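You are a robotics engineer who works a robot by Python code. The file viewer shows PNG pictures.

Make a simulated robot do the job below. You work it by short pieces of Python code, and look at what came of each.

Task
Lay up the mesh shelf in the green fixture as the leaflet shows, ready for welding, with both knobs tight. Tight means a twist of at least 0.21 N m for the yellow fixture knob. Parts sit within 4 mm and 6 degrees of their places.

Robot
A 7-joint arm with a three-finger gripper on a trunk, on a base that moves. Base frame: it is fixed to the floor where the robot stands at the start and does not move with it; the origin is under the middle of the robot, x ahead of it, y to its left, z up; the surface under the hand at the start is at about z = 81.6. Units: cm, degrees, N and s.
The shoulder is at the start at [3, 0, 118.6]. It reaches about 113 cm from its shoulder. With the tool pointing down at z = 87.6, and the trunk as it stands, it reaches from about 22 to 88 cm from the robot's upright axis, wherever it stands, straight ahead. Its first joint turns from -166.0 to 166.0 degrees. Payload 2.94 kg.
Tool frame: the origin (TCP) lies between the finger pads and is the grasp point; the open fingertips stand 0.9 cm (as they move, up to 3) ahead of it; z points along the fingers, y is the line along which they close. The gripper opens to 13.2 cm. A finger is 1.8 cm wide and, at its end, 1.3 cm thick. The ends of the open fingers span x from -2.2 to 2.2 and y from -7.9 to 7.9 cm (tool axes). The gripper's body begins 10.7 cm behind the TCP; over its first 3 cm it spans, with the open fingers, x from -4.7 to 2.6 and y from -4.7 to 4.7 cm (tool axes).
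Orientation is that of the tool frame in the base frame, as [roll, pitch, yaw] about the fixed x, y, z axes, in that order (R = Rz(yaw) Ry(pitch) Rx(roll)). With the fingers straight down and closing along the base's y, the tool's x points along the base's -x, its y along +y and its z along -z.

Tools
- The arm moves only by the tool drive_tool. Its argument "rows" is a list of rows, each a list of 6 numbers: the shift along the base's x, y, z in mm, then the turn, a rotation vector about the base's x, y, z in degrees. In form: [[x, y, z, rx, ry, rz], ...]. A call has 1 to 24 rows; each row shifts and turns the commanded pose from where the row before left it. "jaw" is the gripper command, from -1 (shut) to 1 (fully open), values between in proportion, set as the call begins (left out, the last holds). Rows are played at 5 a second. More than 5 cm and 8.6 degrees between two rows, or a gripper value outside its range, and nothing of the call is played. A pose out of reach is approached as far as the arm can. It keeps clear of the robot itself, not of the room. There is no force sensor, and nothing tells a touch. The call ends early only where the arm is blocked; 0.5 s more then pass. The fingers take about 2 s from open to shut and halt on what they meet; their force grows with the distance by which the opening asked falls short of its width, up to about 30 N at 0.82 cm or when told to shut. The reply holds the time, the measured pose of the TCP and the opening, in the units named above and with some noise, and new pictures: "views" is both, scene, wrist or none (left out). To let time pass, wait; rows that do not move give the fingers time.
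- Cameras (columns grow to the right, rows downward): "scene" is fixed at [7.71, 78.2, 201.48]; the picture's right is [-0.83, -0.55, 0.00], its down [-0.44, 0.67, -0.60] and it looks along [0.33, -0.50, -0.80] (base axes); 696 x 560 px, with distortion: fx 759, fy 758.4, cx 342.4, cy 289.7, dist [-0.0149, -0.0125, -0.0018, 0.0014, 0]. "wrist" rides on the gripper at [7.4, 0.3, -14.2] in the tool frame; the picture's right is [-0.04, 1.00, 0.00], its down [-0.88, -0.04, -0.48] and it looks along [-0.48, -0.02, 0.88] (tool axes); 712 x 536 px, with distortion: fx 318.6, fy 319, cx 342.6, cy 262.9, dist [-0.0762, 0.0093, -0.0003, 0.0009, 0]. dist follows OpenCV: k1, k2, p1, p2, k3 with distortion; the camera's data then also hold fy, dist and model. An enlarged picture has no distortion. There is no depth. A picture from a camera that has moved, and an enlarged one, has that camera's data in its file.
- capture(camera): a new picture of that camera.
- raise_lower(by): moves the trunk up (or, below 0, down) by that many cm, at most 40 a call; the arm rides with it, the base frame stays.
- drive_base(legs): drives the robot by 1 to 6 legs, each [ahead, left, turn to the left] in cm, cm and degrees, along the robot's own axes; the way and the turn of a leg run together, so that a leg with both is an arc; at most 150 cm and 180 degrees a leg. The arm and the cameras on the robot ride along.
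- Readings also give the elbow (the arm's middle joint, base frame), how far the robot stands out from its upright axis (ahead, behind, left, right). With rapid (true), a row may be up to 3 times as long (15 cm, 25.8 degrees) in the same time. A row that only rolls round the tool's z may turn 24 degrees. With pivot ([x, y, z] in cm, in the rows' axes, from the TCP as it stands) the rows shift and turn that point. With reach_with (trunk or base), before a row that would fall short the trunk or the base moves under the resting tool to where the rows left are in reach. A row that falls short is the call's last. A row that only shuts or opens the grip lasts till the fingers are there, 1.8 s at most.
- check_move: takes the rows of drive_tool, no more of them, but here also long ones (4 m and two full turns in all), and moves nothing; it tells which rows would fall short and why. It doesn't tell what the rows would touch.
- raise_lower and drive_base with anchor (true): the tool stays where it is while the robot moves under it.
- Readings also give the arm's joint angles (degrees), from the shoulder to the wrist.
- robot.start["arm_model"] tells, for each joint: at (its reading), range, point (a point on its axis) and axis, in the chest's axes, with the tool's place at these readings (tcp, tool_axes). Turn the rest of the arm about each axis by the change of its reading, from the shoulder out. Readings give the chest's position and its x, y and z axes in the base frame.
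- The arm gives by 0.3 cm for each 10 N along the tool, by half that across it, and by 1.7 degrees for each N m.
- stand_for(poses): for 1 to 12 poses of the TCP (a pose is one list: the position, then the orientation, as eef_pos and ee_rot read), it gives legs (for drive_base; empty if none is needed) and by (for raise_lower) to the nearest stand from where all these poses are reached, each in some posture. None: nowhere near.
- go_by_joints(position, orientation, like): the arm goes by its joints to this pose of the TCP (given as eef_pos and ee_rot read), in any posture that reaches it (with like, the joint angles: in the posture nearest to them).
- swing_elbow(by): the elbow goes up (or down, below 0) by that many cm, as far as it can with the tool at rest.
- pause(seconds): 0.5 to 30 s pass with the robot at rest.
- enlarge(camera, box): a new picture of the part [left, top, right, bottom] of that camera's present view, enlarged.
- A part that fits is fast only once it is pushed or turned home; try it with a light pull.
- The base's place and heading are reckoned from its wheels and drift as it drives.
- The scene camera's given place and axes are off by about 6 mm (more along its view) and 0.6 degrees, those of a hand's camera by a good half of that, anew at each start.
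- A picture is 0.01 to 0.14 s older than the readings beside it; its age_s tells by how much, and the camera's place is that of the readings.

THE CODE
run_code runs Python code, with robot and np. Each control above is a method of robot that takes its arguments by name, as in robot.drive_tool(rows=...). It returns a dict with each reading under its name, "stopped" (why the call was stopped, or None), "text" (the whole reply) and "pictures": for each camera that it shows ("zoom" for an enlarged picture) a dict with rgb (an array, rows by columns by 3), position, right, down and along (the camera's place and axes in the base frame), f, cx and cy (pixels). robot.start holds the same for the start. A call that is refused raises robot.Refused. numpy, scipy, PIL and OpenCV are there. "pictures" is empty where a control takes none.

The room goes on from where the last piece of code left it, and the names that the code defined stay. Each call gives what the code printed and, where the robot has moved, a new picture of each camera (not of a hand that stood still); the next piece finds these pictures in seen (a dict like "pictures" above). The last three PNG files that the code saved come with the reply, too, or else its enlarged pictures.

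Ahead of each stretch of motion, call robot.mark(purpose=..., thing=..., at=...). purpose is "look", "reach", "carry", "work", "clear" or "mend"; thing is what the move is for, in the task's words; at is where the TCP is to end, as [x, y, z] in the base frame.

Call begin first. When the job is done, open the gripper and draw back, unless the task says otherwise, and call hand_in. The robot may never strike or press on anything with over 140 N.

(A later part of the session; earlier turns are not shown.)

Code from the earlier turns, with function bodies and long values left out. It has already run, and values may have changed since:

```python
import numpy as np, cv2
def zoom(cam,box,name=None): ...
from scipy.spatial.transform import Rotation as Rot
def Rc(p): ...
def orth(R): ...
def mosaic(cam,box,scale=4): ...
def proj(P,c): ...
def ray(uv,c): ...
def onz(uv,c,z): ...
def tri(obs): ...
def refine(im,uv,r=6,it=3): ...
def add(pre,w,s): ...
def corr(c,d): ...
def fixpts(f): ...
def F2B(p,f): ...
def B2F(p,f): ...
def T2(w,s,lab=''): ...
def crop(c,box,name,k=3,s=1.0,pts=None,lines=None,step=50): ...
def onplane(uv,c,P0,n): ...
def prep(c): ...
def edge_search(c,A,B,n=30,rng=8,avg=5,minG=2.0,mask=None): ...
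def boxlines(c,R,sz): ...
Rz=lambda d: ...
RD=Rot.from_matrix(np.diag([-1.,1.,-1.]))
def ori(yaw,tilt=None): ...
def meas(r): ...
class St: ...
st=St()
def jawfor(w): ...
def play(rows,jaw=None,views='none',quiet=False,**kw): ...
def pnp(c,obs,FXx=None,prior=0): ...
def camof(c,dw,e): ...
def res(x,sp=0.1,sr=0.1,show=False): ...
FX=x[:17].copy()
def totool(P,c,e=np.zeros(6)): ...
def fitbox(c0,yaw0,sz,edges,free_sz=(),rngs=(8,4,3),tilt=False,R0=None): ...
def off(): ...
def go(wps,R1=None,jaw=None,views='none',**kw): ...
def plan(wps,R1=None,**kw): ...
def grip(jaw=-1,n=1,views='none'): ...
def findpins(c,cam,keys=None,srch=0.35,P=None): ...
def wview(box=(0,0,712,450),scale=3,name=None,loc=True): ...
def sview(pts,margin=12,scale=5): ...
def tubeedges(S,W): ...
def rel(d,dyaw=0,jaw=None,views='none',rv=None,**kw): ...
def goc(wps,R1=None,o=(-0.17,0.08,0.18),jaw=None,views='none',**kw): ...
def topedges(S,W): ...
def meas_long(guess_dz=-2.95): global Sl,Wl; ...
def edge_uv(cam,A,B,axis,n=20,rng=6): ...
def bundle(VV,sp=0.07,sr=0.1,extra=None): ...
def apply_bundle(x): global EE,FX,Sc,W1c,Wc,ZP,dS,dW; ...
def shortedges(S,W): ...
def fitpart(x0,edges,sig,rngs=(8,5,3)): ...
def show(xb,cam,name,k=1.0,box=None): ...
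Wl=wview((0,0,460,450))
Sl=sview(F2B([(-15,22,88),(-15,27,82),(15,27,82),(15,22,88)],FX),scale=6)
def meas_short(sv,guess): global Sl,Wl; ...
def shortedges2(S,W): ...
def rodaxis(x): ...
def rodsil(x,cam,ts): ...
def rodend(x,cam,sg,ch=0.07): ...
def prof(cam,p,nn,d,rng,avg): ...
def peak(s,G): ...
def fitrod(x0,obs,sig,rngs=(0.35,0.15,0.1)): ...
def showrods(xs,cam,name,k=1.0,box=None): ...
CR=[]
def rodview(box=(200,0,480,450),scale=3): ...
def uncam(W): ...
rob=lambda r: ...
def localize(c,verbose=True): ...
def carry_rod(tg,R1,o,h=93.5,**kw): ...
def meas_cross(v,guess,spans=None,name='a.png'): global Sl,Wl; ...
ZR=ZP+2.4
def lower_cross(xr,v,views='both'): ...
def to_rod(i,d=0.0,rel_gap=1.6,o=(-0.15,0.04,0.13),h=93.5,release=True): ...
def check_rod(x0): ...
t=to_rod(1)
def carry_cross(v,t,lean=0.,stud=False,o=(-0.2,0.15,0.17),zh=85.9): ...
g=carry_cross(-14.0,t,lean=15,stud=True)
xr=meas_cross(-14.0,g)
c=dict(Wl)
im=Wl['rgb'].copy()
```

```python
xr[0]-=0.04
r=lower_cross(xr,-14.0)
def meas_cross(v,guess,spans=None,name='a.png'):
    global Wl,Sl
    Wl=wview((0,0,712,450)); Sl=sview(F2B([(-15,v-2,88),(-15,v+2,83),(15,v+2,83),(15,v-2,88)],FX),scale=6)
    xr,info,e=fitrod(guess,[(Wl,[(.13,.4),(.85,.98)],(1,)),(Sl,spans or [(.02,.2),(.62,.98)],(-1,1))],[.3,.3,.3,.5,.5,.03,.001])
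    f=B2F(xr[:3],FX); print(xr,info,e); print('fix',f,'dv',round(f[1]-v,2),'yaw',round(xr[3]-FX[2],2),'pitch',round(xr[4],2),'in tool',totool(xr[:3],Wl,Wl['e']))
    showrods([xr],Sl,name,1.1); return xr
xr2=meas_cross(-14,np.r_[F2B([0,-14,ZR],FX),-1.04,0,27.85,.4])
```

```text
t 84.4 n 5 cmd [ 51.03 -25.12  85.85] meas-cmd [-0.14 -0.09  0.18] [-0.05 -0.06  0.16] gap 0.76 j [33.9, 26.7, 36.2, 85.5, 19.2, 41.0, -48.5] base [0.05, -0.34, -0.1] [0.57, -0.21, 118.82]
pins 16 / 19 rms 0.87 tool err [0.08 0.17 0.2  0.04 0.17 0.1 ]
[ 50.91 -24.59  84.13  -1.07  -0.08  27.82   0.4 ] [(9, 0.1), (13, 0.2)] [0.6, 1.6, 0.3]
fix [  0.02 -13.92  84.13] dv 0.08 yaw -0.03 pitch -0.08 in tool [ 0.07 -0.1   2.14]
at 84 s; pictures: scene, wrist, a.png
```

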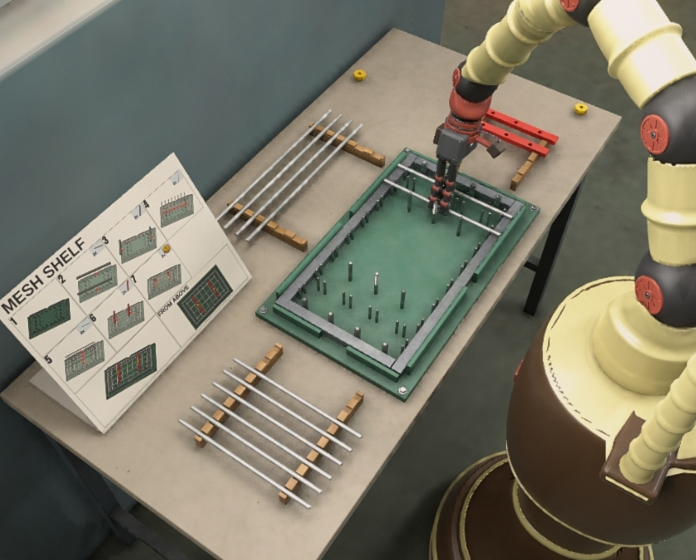

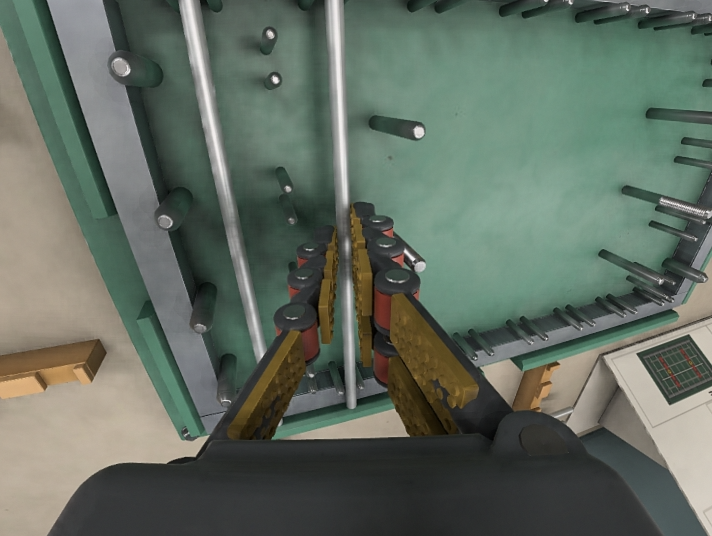

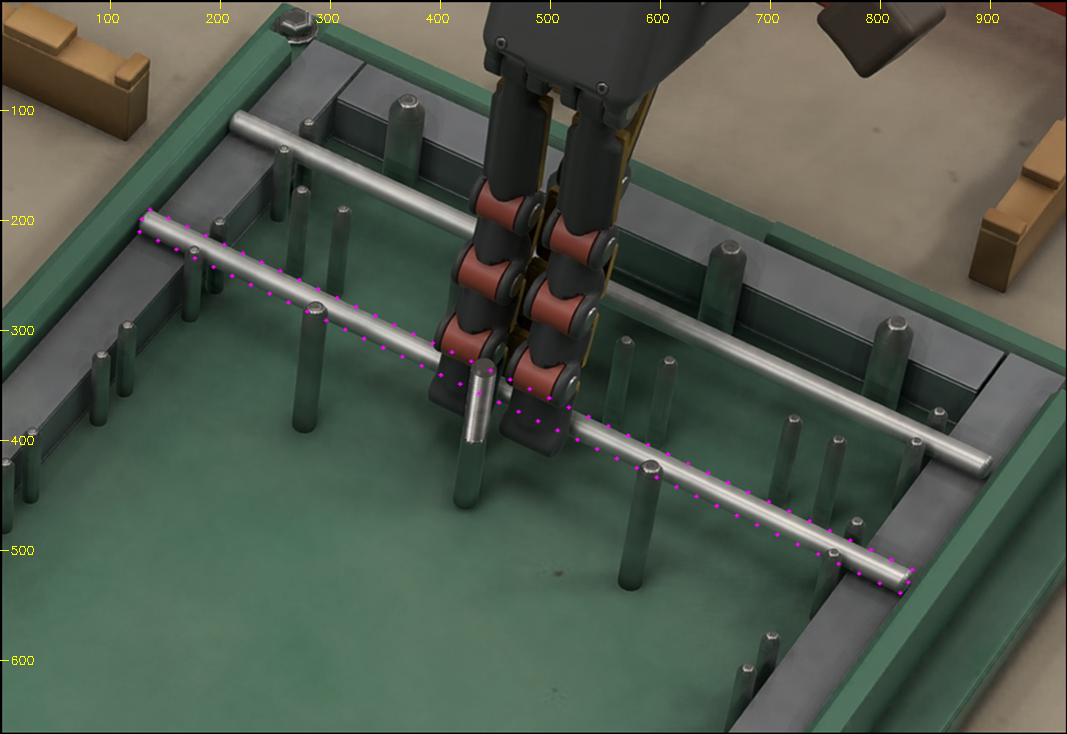

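```python
def to_rod(i,d=0.0,gap=1.45,o=(0.05,0.08,0.13),stud=False):
    p,R=meas(st.last); h=94.8 if stud else 93.5
    robot.mark(purpose='clear',thing='cross rod',at=[p[0],p[1],h])
    grip(jawfor(gap))
    g=CR[i][:3]+d*rodaxis(CR[i])+[0,0,2.05]
    robot.mark(purpose='reach',thing='cross rod',at=g.tolist())
    o=np.array(o)
    rows=plan([(st.p[0],st.p[1],h),(g[0]-o[0],g[1]-o[1],92.5),g-o],ori(-1.42,[-0.15,0,0]),v=23.5,acc=40,blend=[(2.8 if stud else 3.5,6),(7,4)],vend=7,dend=2.2,rot=(.25,.85))
    r=play(rows,views='both'); print(r['eef_pos'],r['ee_rot'])
    return check_rod(CR[i])
t=to_rod(2,d=2.2,stud=True)
w=zoom('wrist',[290,170,410,260],'a.png')
```

```text
t 85.1 n 1 cmd [ 51.03 -25.12  85.85] meas-cmd [-0.11  0.16  0.26] [-0.05 -0.06  0.26] gap 1.41 j [33.8, 26.7, 36.3, 85.5, 19.1, 41.0, -48.4] base [0.05, -0.34, -0.1] [0.55, -0.16, 118.82]
t 89.7 n 18 cmd [52.96 28.25 84.67] meas-cmd [0.04 0.1  0.21] [-0.15  0.01  0.32] gap 1.41 j [-29.6, 27.8, 34.2, 87.2, -0.4, 30.4, 31.1] base [0.05, -0.34, -0.1] [0.5, 0.31, 118.83]
[53.0, 28.35, 84.88] [-179.7, 0.0, 178.9]
rod in tool [2.26 0.01 2.13] yaw vs tool -0.08 [(8, 0.0)] [0.0]
at 90 s; pictures: scene, wrist, a.png
```

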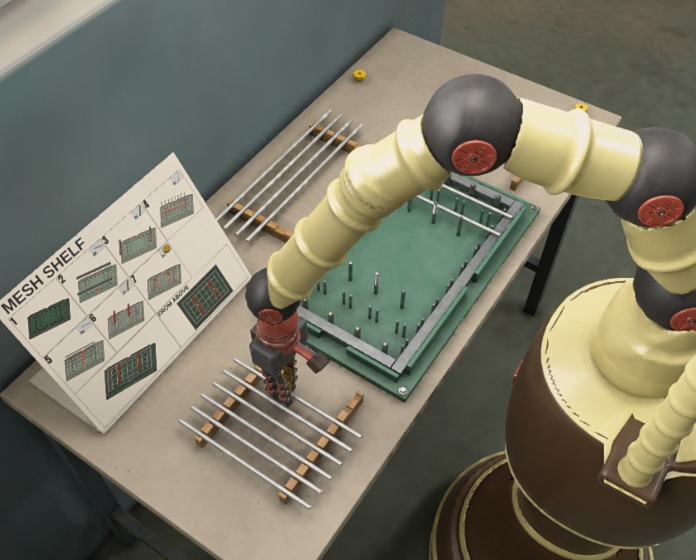

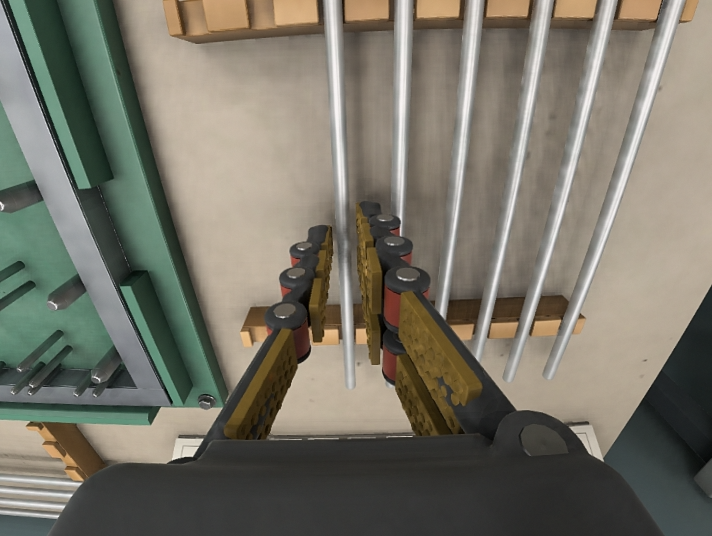

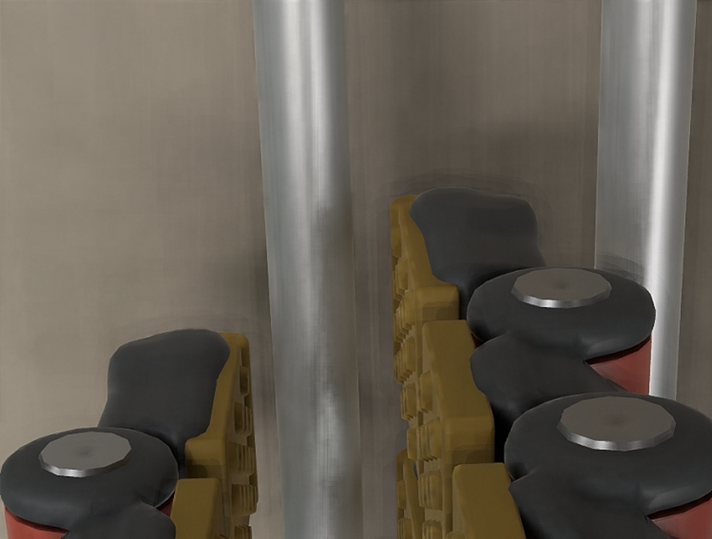

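```python
r=grip(-1)
g=carry_cross(-8.4,t,stud=False,o=(-0.08,0.05,0.17))
xr=meas_cross(-8.4,g,spans=[(.02,.35),(.75,.98)])
```

```text
t 90.7 n 1 cmd [52.96 28.25 84.67] meas-cmd [-0.09  0.02  0.3 ] [-0.25  0.11  0.32] gap 0.76 j [-29.6, 27.8, 34.2, 87.3, -0.4, 30.5, 31.2] base [0.05, -0.34, -0.1] [0.5, 0.3, 118.83]
t 95.1 n 16 cmd [ 53.32 -19.16  87.81] meas-cmd [-0.09  0.01  0.23] [-0.15  0.01  0.36] gap 0.76 j [20.9, 20.5, 35.8, 93.5, -0.2, 29.7, -19.6] base [0.05, -0.34, -0.1] [0.57, -0.06, 118.86]
[53.23, -19.15, 88.04] [-179.7, 0.0, 178.9]
pins 10 / 10 rms 0.31 tool err [-0.03  0.11  0.    0.08 -0.03 -0.01]
[ 51.08 -19.    85.9   -1.27  -0.15  27.81   0.4 ] [(8, 0.1), (13, 0.1)] [0.4, 1.5, 0.4]
fix [ 0.09 -8.33 85.9 ] dv 0.07 yaw -0.22 pitch -0.15 in tool [2.12 0.01 2.14]
at 95 s; pictures: scene, wrist, a.png
```

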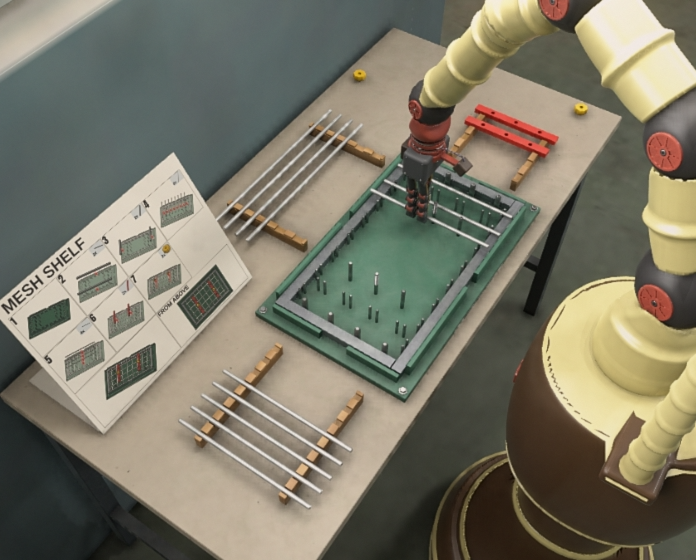

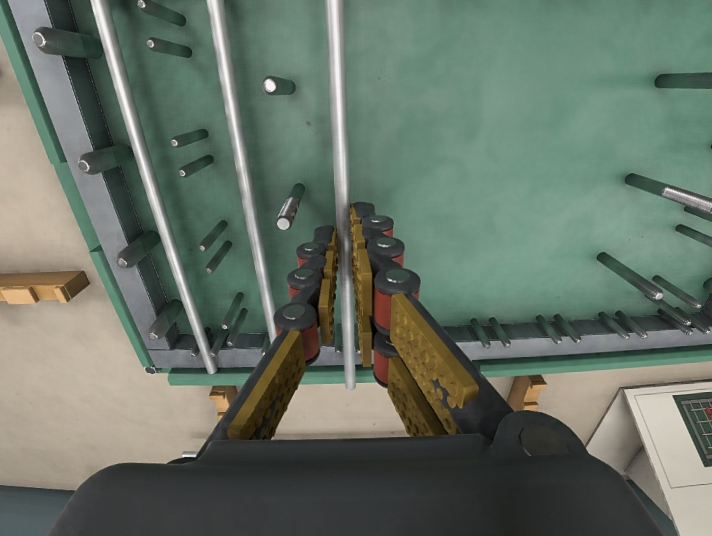

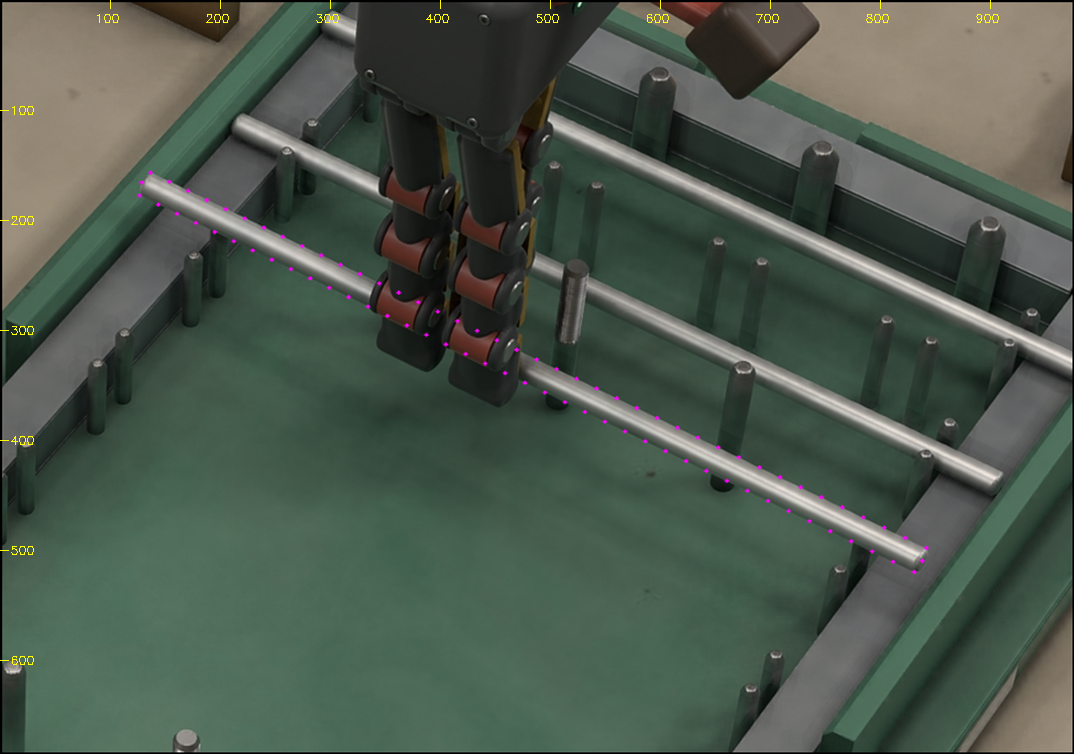

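```python
def seat_cross(xr,v,spans=None):
    f=B2F(xr[:3],FX); assert abs(f[0])<0.5 and abs(f[1]-v)<0.45 and abs(xr[3]-FX[2])<0.8,'hover off'
    xr=xr.copy(); xr[2]+=0.04
    lower_cross(xr,v)
    x2=meas_cross(v,np.r_[F2B([0,v,ZR],FX),-1.04,0,27.85,.4],spans=spans,name='b.png')
    f=B2F(x2[:3],FX); assert abs(f[0])<0.3 and abs(f[1]-v)<0.2 and f[2]<ZR+0.25 and abs(x2[4])<0.6,'not seated'
def next_cross(i,v,d=0.,lean=0.,stud_in=False,stud_out=False,spans=None,o=(-0.08,0.08,0.17)):
    t=to_rod(i,d=d,stud=stud_out); assert abs(t[1])<0.25 and abs(t[0]-d)<0.5,'grasp off'
    r=grip(-1); assert 0.6<r['finger_gap']<0.9
    g=carry_cross(v,t,lean=lean,stud=stud_in,o=o)
    return meas_cross(v,g,spans=spans)
seat_cross(xr,-8.4,[(.02,.35),(.75,.98)])
xr=next_cross(3,-2.8)
```

```text
t 96.4 n 5 cmd [ 53.23 -19.23  85.91] meas-cmd [-0.1   0.13  0.27] [-0.15  0.15  0.14] gap 0.76 j [21.0, 22.2, 36.6, 92.7, -0.2, 28.1, -19.6] base [0.05, -0.34, -0.1] [0.59, -0.06, 118.86]
pins 8 / 8 rms 0.6 tool err [ 0.11  0.13  0.05  0.01 -0.02  0.08]
[ 51.06 -19.03  84.06  -1.22  -0.12  27.82   0.4 ] [(8, 0.1), (13, 0.2)] [0.4, 2.7, 0.3]
fix [ 0.07 -8.36 84.06] dv 0.04 yaw -0.18 pitch -0.12 in tool [ 2.19 -0.09  2.17]
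t 97.2 n 1 cmd [ 53.23 -19.23  85.91] meas-cmd [-0.03  0.1   0.13] [-0.05  0.25  0.14] gap 1.41 j [21.0, 22.4, 36.6, 92.6, -0.1, 28.1, -19.7] base [0.05, -0.34, -0.1] [0.58, -0.06, 118.85]
t 102.3 n 18 cmd [50.82 31.29 84.67] meas-cmd [-0.18 -0.03  0.27] [-0.15  0.11  0.32] gap 1.41 j [-33.3, 27.3, 34.7, 87.6, -0.3, 30.2, 34.8] base [0.05, -0.34, -0.1] [0.49, 0.4, 118.87]
[50.64, 31.26, 84.94] [-179.7, -0.1, 178.9]
rod in tool [-0.12 -0.04  2.19] yaw vs tool -0.0 [(8, 0.0)] [0.0]
t 103.3 n 1 cmd [50.82 31.29 84.67] meas-cmd [-0.17 -0.03  0.08] [-0.25  0.11  0.32] gap 0.77 j [-33.4, 27.8, 34.0, 88.0, -0.3, 30.1, 34.9] base [0.05, -0.34, -0.1] [0.5, 0.42, 118.87]
t 107.3 n 16 cmd [ 51.05 -13.55  87.87] meas-cmd [-0.02 -0.17  0.16] [-0.15  0.11  0.36] gap 0.77 j [15.9, 16.7, 37.3, 98.9, -0.3, 26.7, -14.5] base [0.05, -0.34, -0.1] [0.58, -0.04, 118.81]
[51.03, -13.72, 88.03] [-179.7, -0.1, 178.9]
pins 18 / 19 rms 0.56 tool err [0.05 0.11 0.05 0.05 0.   0.1 ]
[ 51.24 -13.62  86.06  -1.28  -0.17  27.82   0.4 ] [(9, 0.1), (13, 0.3)] [0.6, 2.2, 0.3]
fix [ 0.16 -2.95 86.06] dv -0.15 yaw -0.23 pitch -0.17 in tool [-0.17  0.    2.01]
at 107 s; pictures: scene, wrist, b.png, a.png
```

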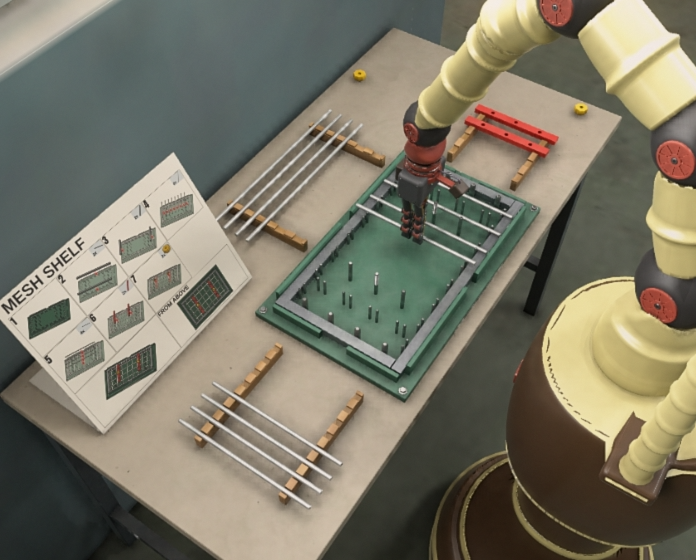

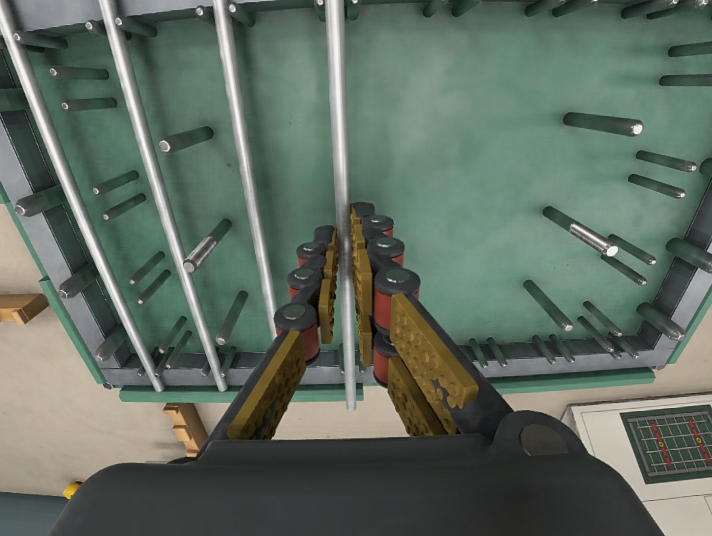

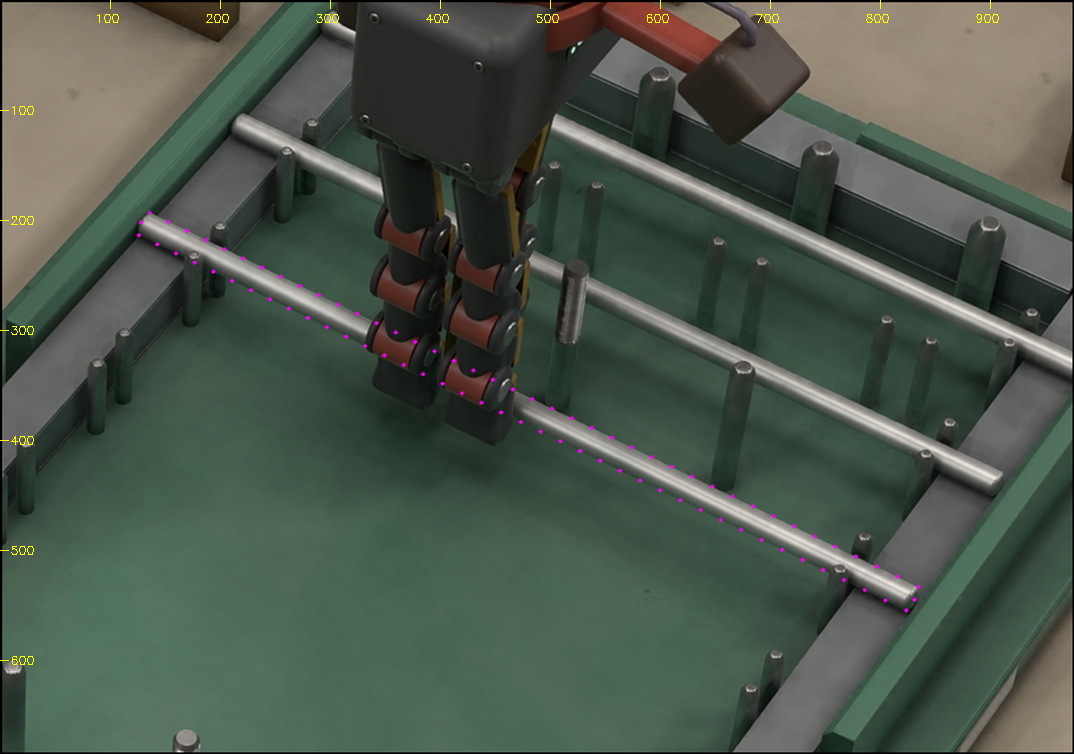

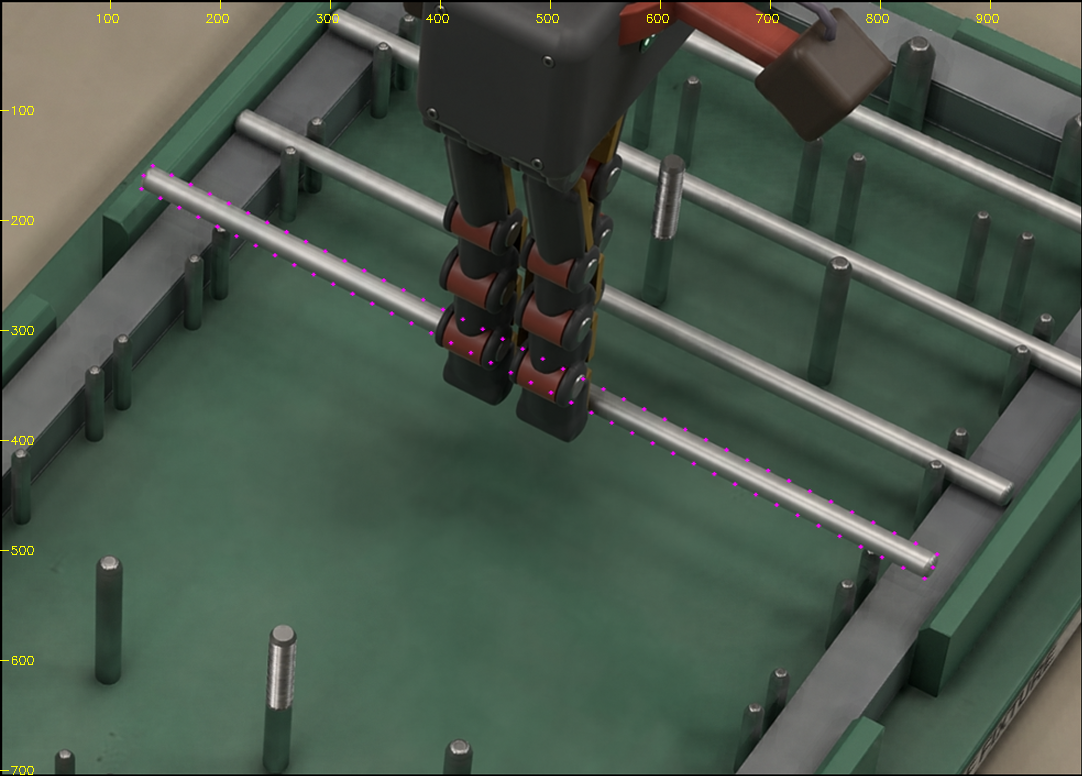

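```python
seat_cross(xr,-2.8)
xr=next_cross(4,2.8,o=(-0.02,0.0,0.2))
```

```text
t 108.6 n 5 cmd [ 50.89 -13.39  85.81] meas-cmd [-0.08 -0.08  0.25] [-0.15  0.28  0.13] gap 0.77 j [15.8, 18.4, 38.4, 98.3, -0.3, 24.5, -14.3] base [0.05, -0.34, -0.1] [0.58, -0.03, 118.81]
pins 18 / 20 rms 0.86 tool err [ 0.06  0.16 -0.01 -0.03 -0.04  0.09]
[ 50.96 -13.41  84.04  -1.24  -0.19  27.82   0.4 ] [(9, 0.1), (13, 0.2)] [0.1, 3.3, 0.6]
fix [-0.13 -2.74 84.04] dv 0.06 yaw -0.2 pitch -0.19 in tool [-0.09 -0.09  2.01]
t 109.3 n 1 cmd [ 50.89 -13.39  85.81] meas-cmd [-0.2  -0.26  0.07] [-0.05  0.17 -0.07] gap 1.4 j [15.9, 18.6, 38.4, 98.2, -0.4, 24.6, -14.4] base [0.05, -0.34, -0.1] [0.59, -0.04, 118.8]
t 113.9 n 17 cmd [50.87 34.29 84.67] meas-cmd [-0.07 -0.14  0.08] [-0.15  0.01  0.12] gap 1.4 j [-35.6, 29.2, 34.0, 84.6, -0.3, 32.0, 37.0] base [0.05, -0.34, -0.1] [0.55, 0.42, 118.71]
[50.8, 34.15, 84.75] [-179.7, 0.0, 178.7]
rod in tool [-0.13  0.01  2.  ] yaw vs tool 0.22 [(8, 0.1)] [-0.0]
t 114.9 n 1 cmd [50.87 34.29 84.67] meas-cmd [-0.05 -0.11  0.08] [-0.15  0.01  0.12] gap 0.75 j [-35.6, 29.3, 34.0, 84.6, -0.3, 32.1, 37.0] base [0.05, -0.34, -0.1] [0.56, 0.42, 118.71]
t 118.5 n 15 cmd [51.08 -7.87 87.65] meas-cmd [-0.16 -0.15  0.23] [-0.15  0.01  0.16] gap 0.75 j [9.3, 14.8, 39.1, 100.1, -0.6, 25.8, -7.6] base [0.05, -0.34, -0.1] [0.63, 0.02, 118.75]
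[50.92, -8.02, 87.88] [-179.7, 0.0, 178.7]
pins 18 / 19 rms 0.6 tool err [0.1  0.12 0.02 0.09 0.03 0.03]
[50.96 -7.81 85.97 -1.29 -0.19 27.82  0.4 ] [(9, 0.2), (13, 0.3)] [0.5, 2.2, 0.4]
fix [-0.23  2.85 85.97] dv 0.05 yaw -0.24 pitch -0.19 in tool [0.06 0.1  1.93]
at 119 s; pictures: scene, wrist, b.png, a.png
```

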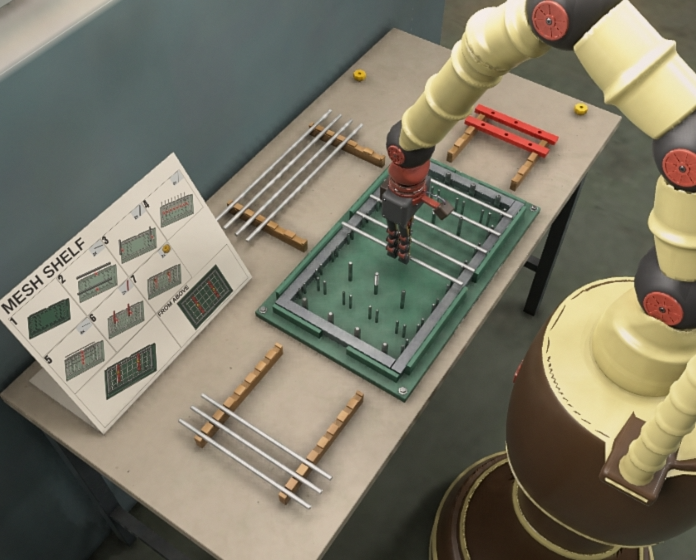

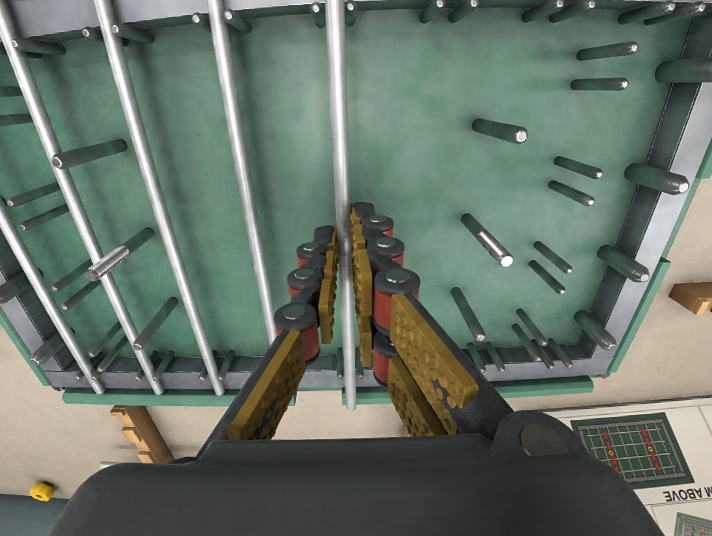

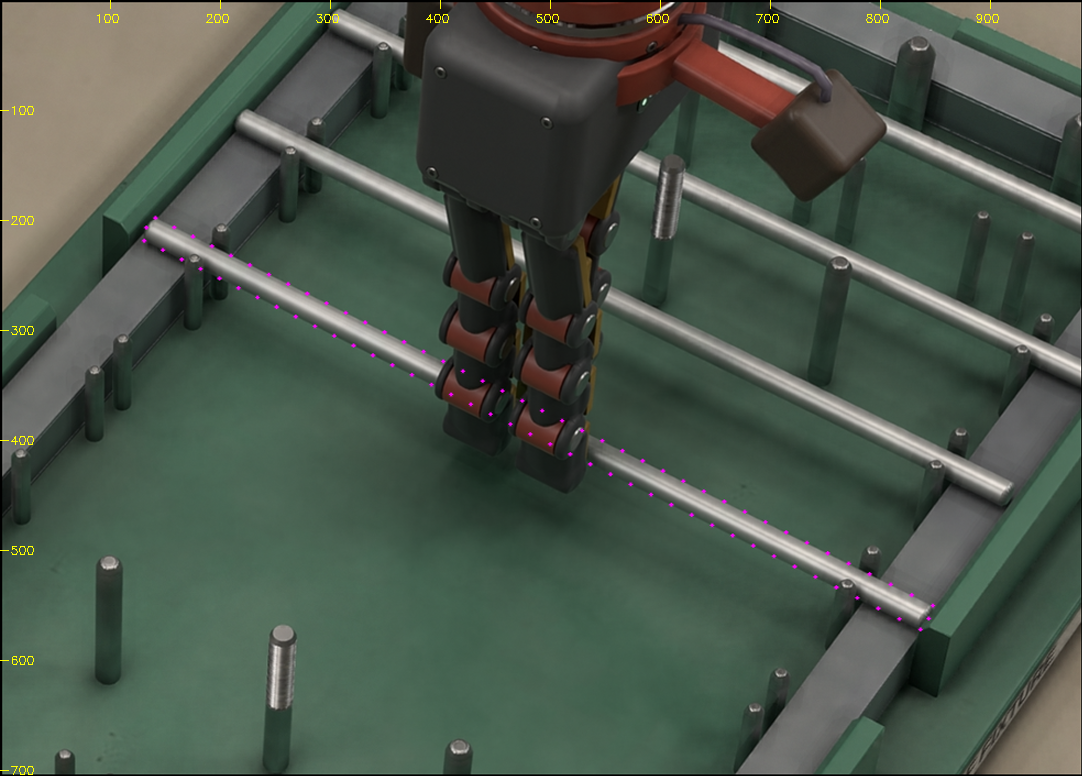

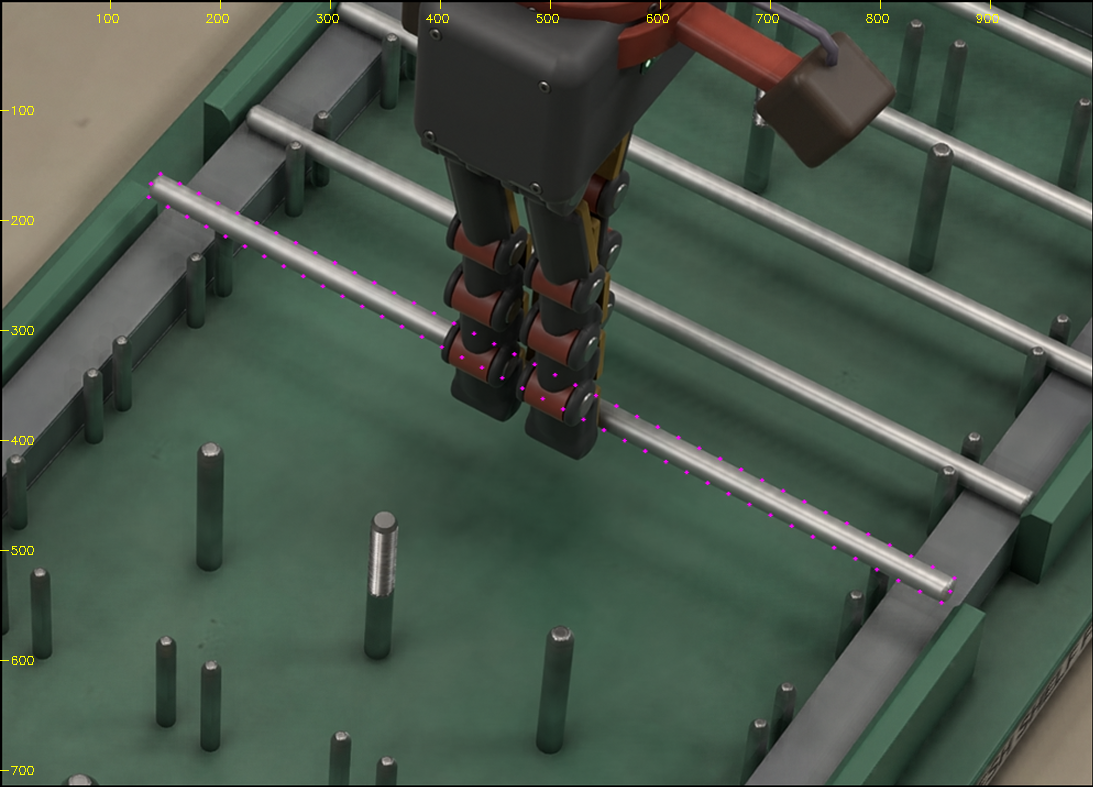

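```python
seat_cross(xr,2.8)
xr=next_cross(5,8.4,lean=15,stud_in=True,o=(-0.05,0.02,0.2))
```

```text
t 119.7 n 5 cmd [51.31 -7.92 85.69] meas-cmd [-0.1  -0.09  0.34] [0.15 0.29 0.02] gap 0.75 j [9.5, 17.0, 39.9, 98.7, 0.1, 24.1, -8.4] base [0.05, -0.34, -0.1] [0.66, 0.02, 118.75]
pins 15 / 17 rms 0.92 tool err [-0.09  0.17 -0.01  0.1  -0.02  0.05]
[51.25 -7.88 84.04 -1.23 -0.18 27.82  0.4 ] [(9, 0.2), (13, 0.3)] [0.3, 3.4, 0.3]
fix [ 0.06  2.79 84.04] dv -0.01 yaw -0.19 pitch -0.18 in tool [-0.14 -0.03  1.98]
t 120.7 n 1 cmd [51.31 -7.92 85.69] meas-cmd [-0.02 -0.15  0.12] [0.05 0.29 0.02] gap 1.48 j [9.5, 18.0, 38.6, 99.5, 0.0, 23.7, -8.3] base [0.05, -0.34, -0.1] [0.65, 0.02, 118.74]
t 124.4 n 16 cmd [50.93 37.29 84.67] meas-cmd [-0.01  0.15  0.28] [ 0.05 -0.1   0.32] gap 1.48 j [-38.0, 31.3, 32.6, 82.3, -0.3, 33.5, 39.4] base [0.05, -0.34, -0.1] [0.6, 0.44, 118.86]
[50.92, 37.44, 84.95] [-179.9, 0.1, 178.9]
rod in tool [-0.03 -0.03  2.2 ] yaw vs tool -0.09 [(8, 0.0)] [0.0]
t 125.3 n 1 cmd [50.93 37.29 84.67] meas-cmd [-0.01 -0.1   0.07] [-0.05 -0.1   0.32] gap 0.75 j [-37.9, 31.5, 32.5, 82.2, -0.3, 33.5, 39.4] base [0.05, -0.34, -0.1] [0.59, 0.43, 118.85]
t 129.5 n 16 cmd [51.3  -2.85 87.78] meas-cmd [-0.2  -0.01  0.15] [ 0.15 -0.    0.16] gap 0.75 j [11.8, 13.7, 43.5, 96.2, 28.4, 32.4, -35.4] base [0.05, -0.34, -0.1] [0.47, -0.1, 118.75]
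[51.1, -2.86, 87.93] [165.0, 0.0, 178.7]
pins 14 / 15 rms 0.89 tool err [-0.04  0.14  0.1   0.06 -0.06  0.09]
[51.17 -2.4  86.08 -1.31 -0.23 27.85  0.4 ] [(9, 0.1), (13, 0.2)] [0.7, 0.1, -0.5]
fix [-0.12  8.27 86.08] dv -0.13 yaw -0.27 pitch -0.23 in tool [-0.1  -0.2   1.96]
at 130 s; pictures: scene, wrist, b.png, a.png
```

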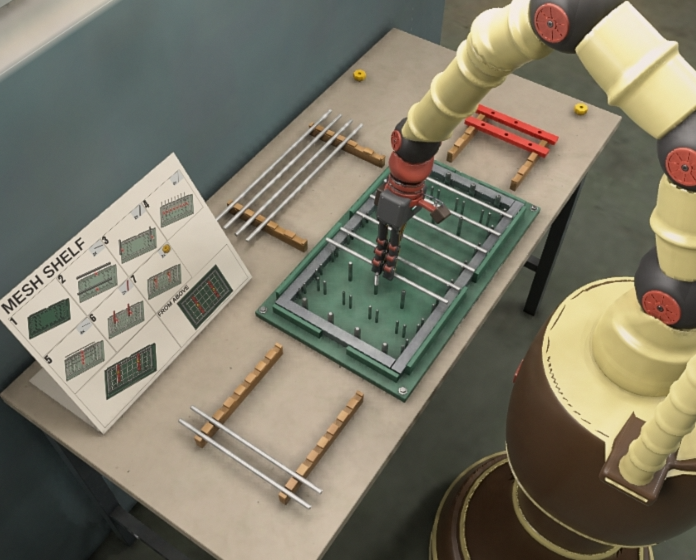

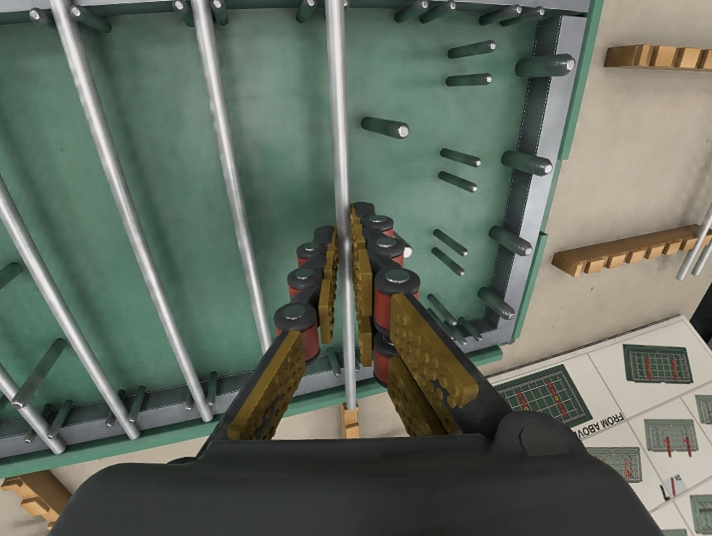

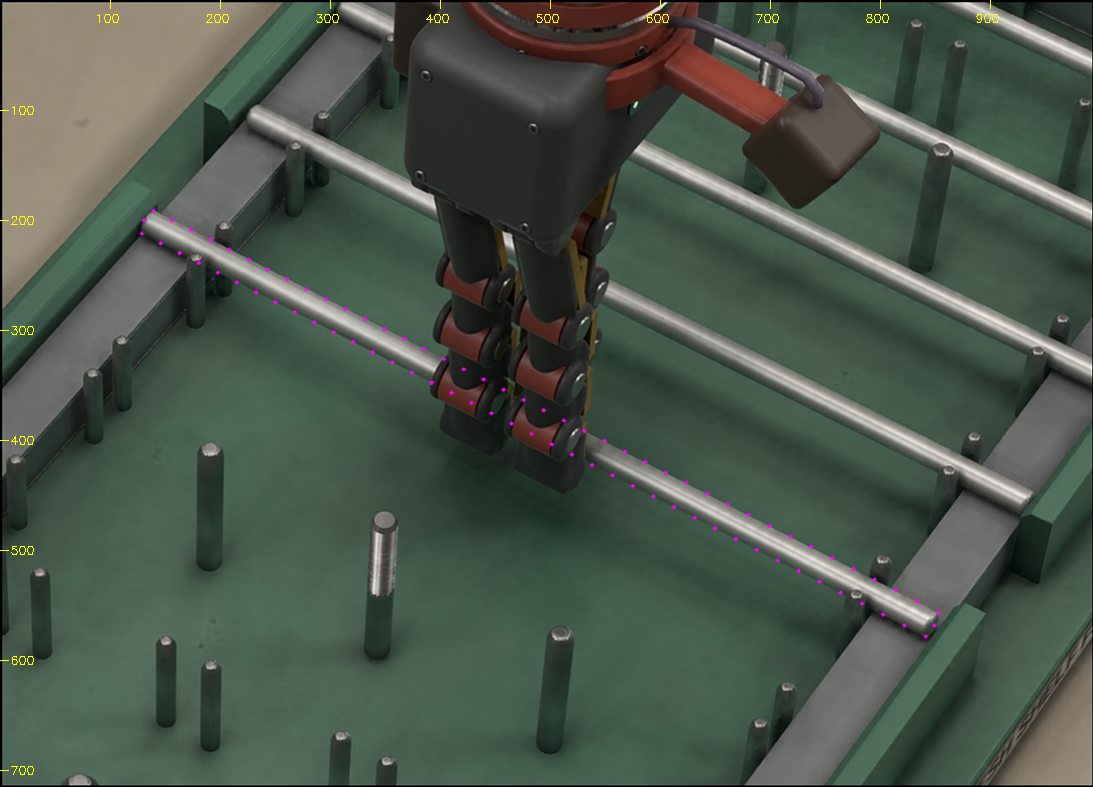

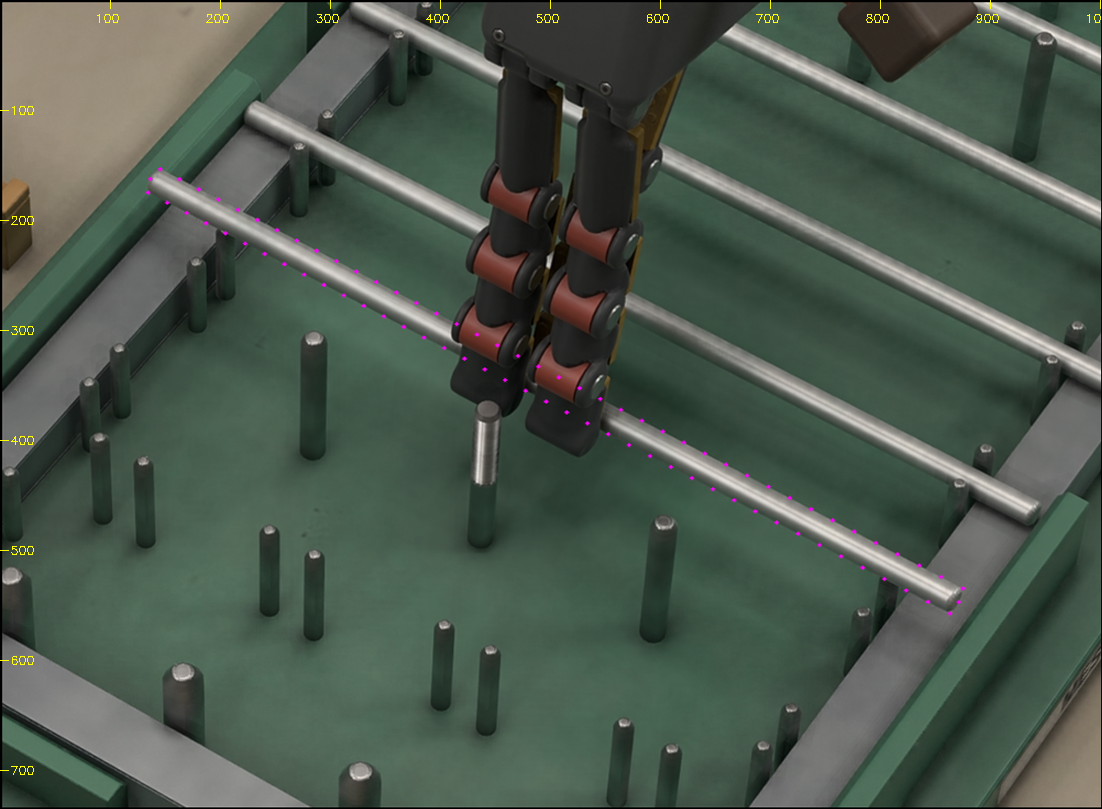

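```python
seat_cross(xr,8.4)
xr=next_cross(6,14.0,d=2.2,stud_out=True,spans=[(.02,.35),(.75,.98)],o=(-0.08,0.02,0.2))
```

```text
t 130.9 n 5 cmd [51.42 -2.72 85.7 ] meas-cmd [-0.23 -0.01  0.22] [-0.05  0.03  0.09] gap 0.75 j [11.5, 15.4, 44.9, 95.0, 30.1, 30.4, -37.3] base [0.05, -0.34, -0.1] [0.44, -0.1, 118.75]
pins 10 / 11 rms 0.83 tool err [ 0.    0.06  0.11  0.04 -0.03  0.02]
[51.28 -2.21 83.99 -1.11 -0.19 27.82  0.4 ] [(9, 0.1), (13, 0.2)] [0.2, 2.8, 0.7]
fix [-0.01  8.46 83.99] dv 0.06 yaw -0.07 pitch -0.19 in tool [-0.07 -0.08  2.09]
t 131.6 n 1 cmd [51.42 -2.72 85.7 ] meas-cmd [-0.1  -0.07  0.09] [-0.05  0.03  0.09] gap 1.39 j [11.4, 15.6, 44.9, 94.8, 30.0, 30.5, -37.1] base [0.05, -0.34, -0.1] [0.48, -0.09, 118.74]
t 136.0 n 16 cmd [53.19 40.12 84.67] meas-cmd [-0.27 -0.06  0.21] [0.05 0.   0.32] gap 1.39 j [-38.6, 35.5, 30.3, 77.1, 0.0, 36.7, 39.8] base [0.05, -0.34, -0.1] [0.51, 0.57, 118.87]
[52.92, 40.06, 84.88] [-179.9, 0.0, 178.9]
rod in tool [1.96 0.04 2.13] yaw vs tool -0.08 [(8, 0.0)] [0.0]
t 136.9 n 1 cmd [53.19 40.12 84.67] meas-cmd [-0.15 -0.05  0.01] [0.05 0.   0.32] gap 0.77 j [-38.7, 35.6, 30.3, 77.0, 0.0, 36.7, 39.7] base [0.05, -0.34, -0.1] [0.52, 0.61, 118.86]
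t 140.1 n 14 cmd [53.43  3.27 87.78] meas-cmd [-0.22 -0.04  0.28] [-0.05 -0.1   0.36] gap 0.77 j [-3.7, 16.7, 38.0, 97.8, -0.1, 27.1, 4.9] base [0.05, -0.34, -0.1] [0.5, 0.18, 118.75]
[53.21, 3.23, 88.06] [-179.8, 0.1, 178.9]
pins 5 / 6 rms 0.74 tool err [ 0.04  0.08 -0.08 -0.01 -0.    0.11]
[51.28  3.43 86.15 -1.18 -0.05 27.86  0.4 ] [(8, 0.1), (13, 0.1)] [0.3, -0.2, -0.6]
fix [-0.12 14.09 86.15] dv 0.09 yaw -0.13 pitch -0.05 in tool [1.98 0.09 1.82]
at 140 s; pictures: scene, wrist, b.png, a.png
```

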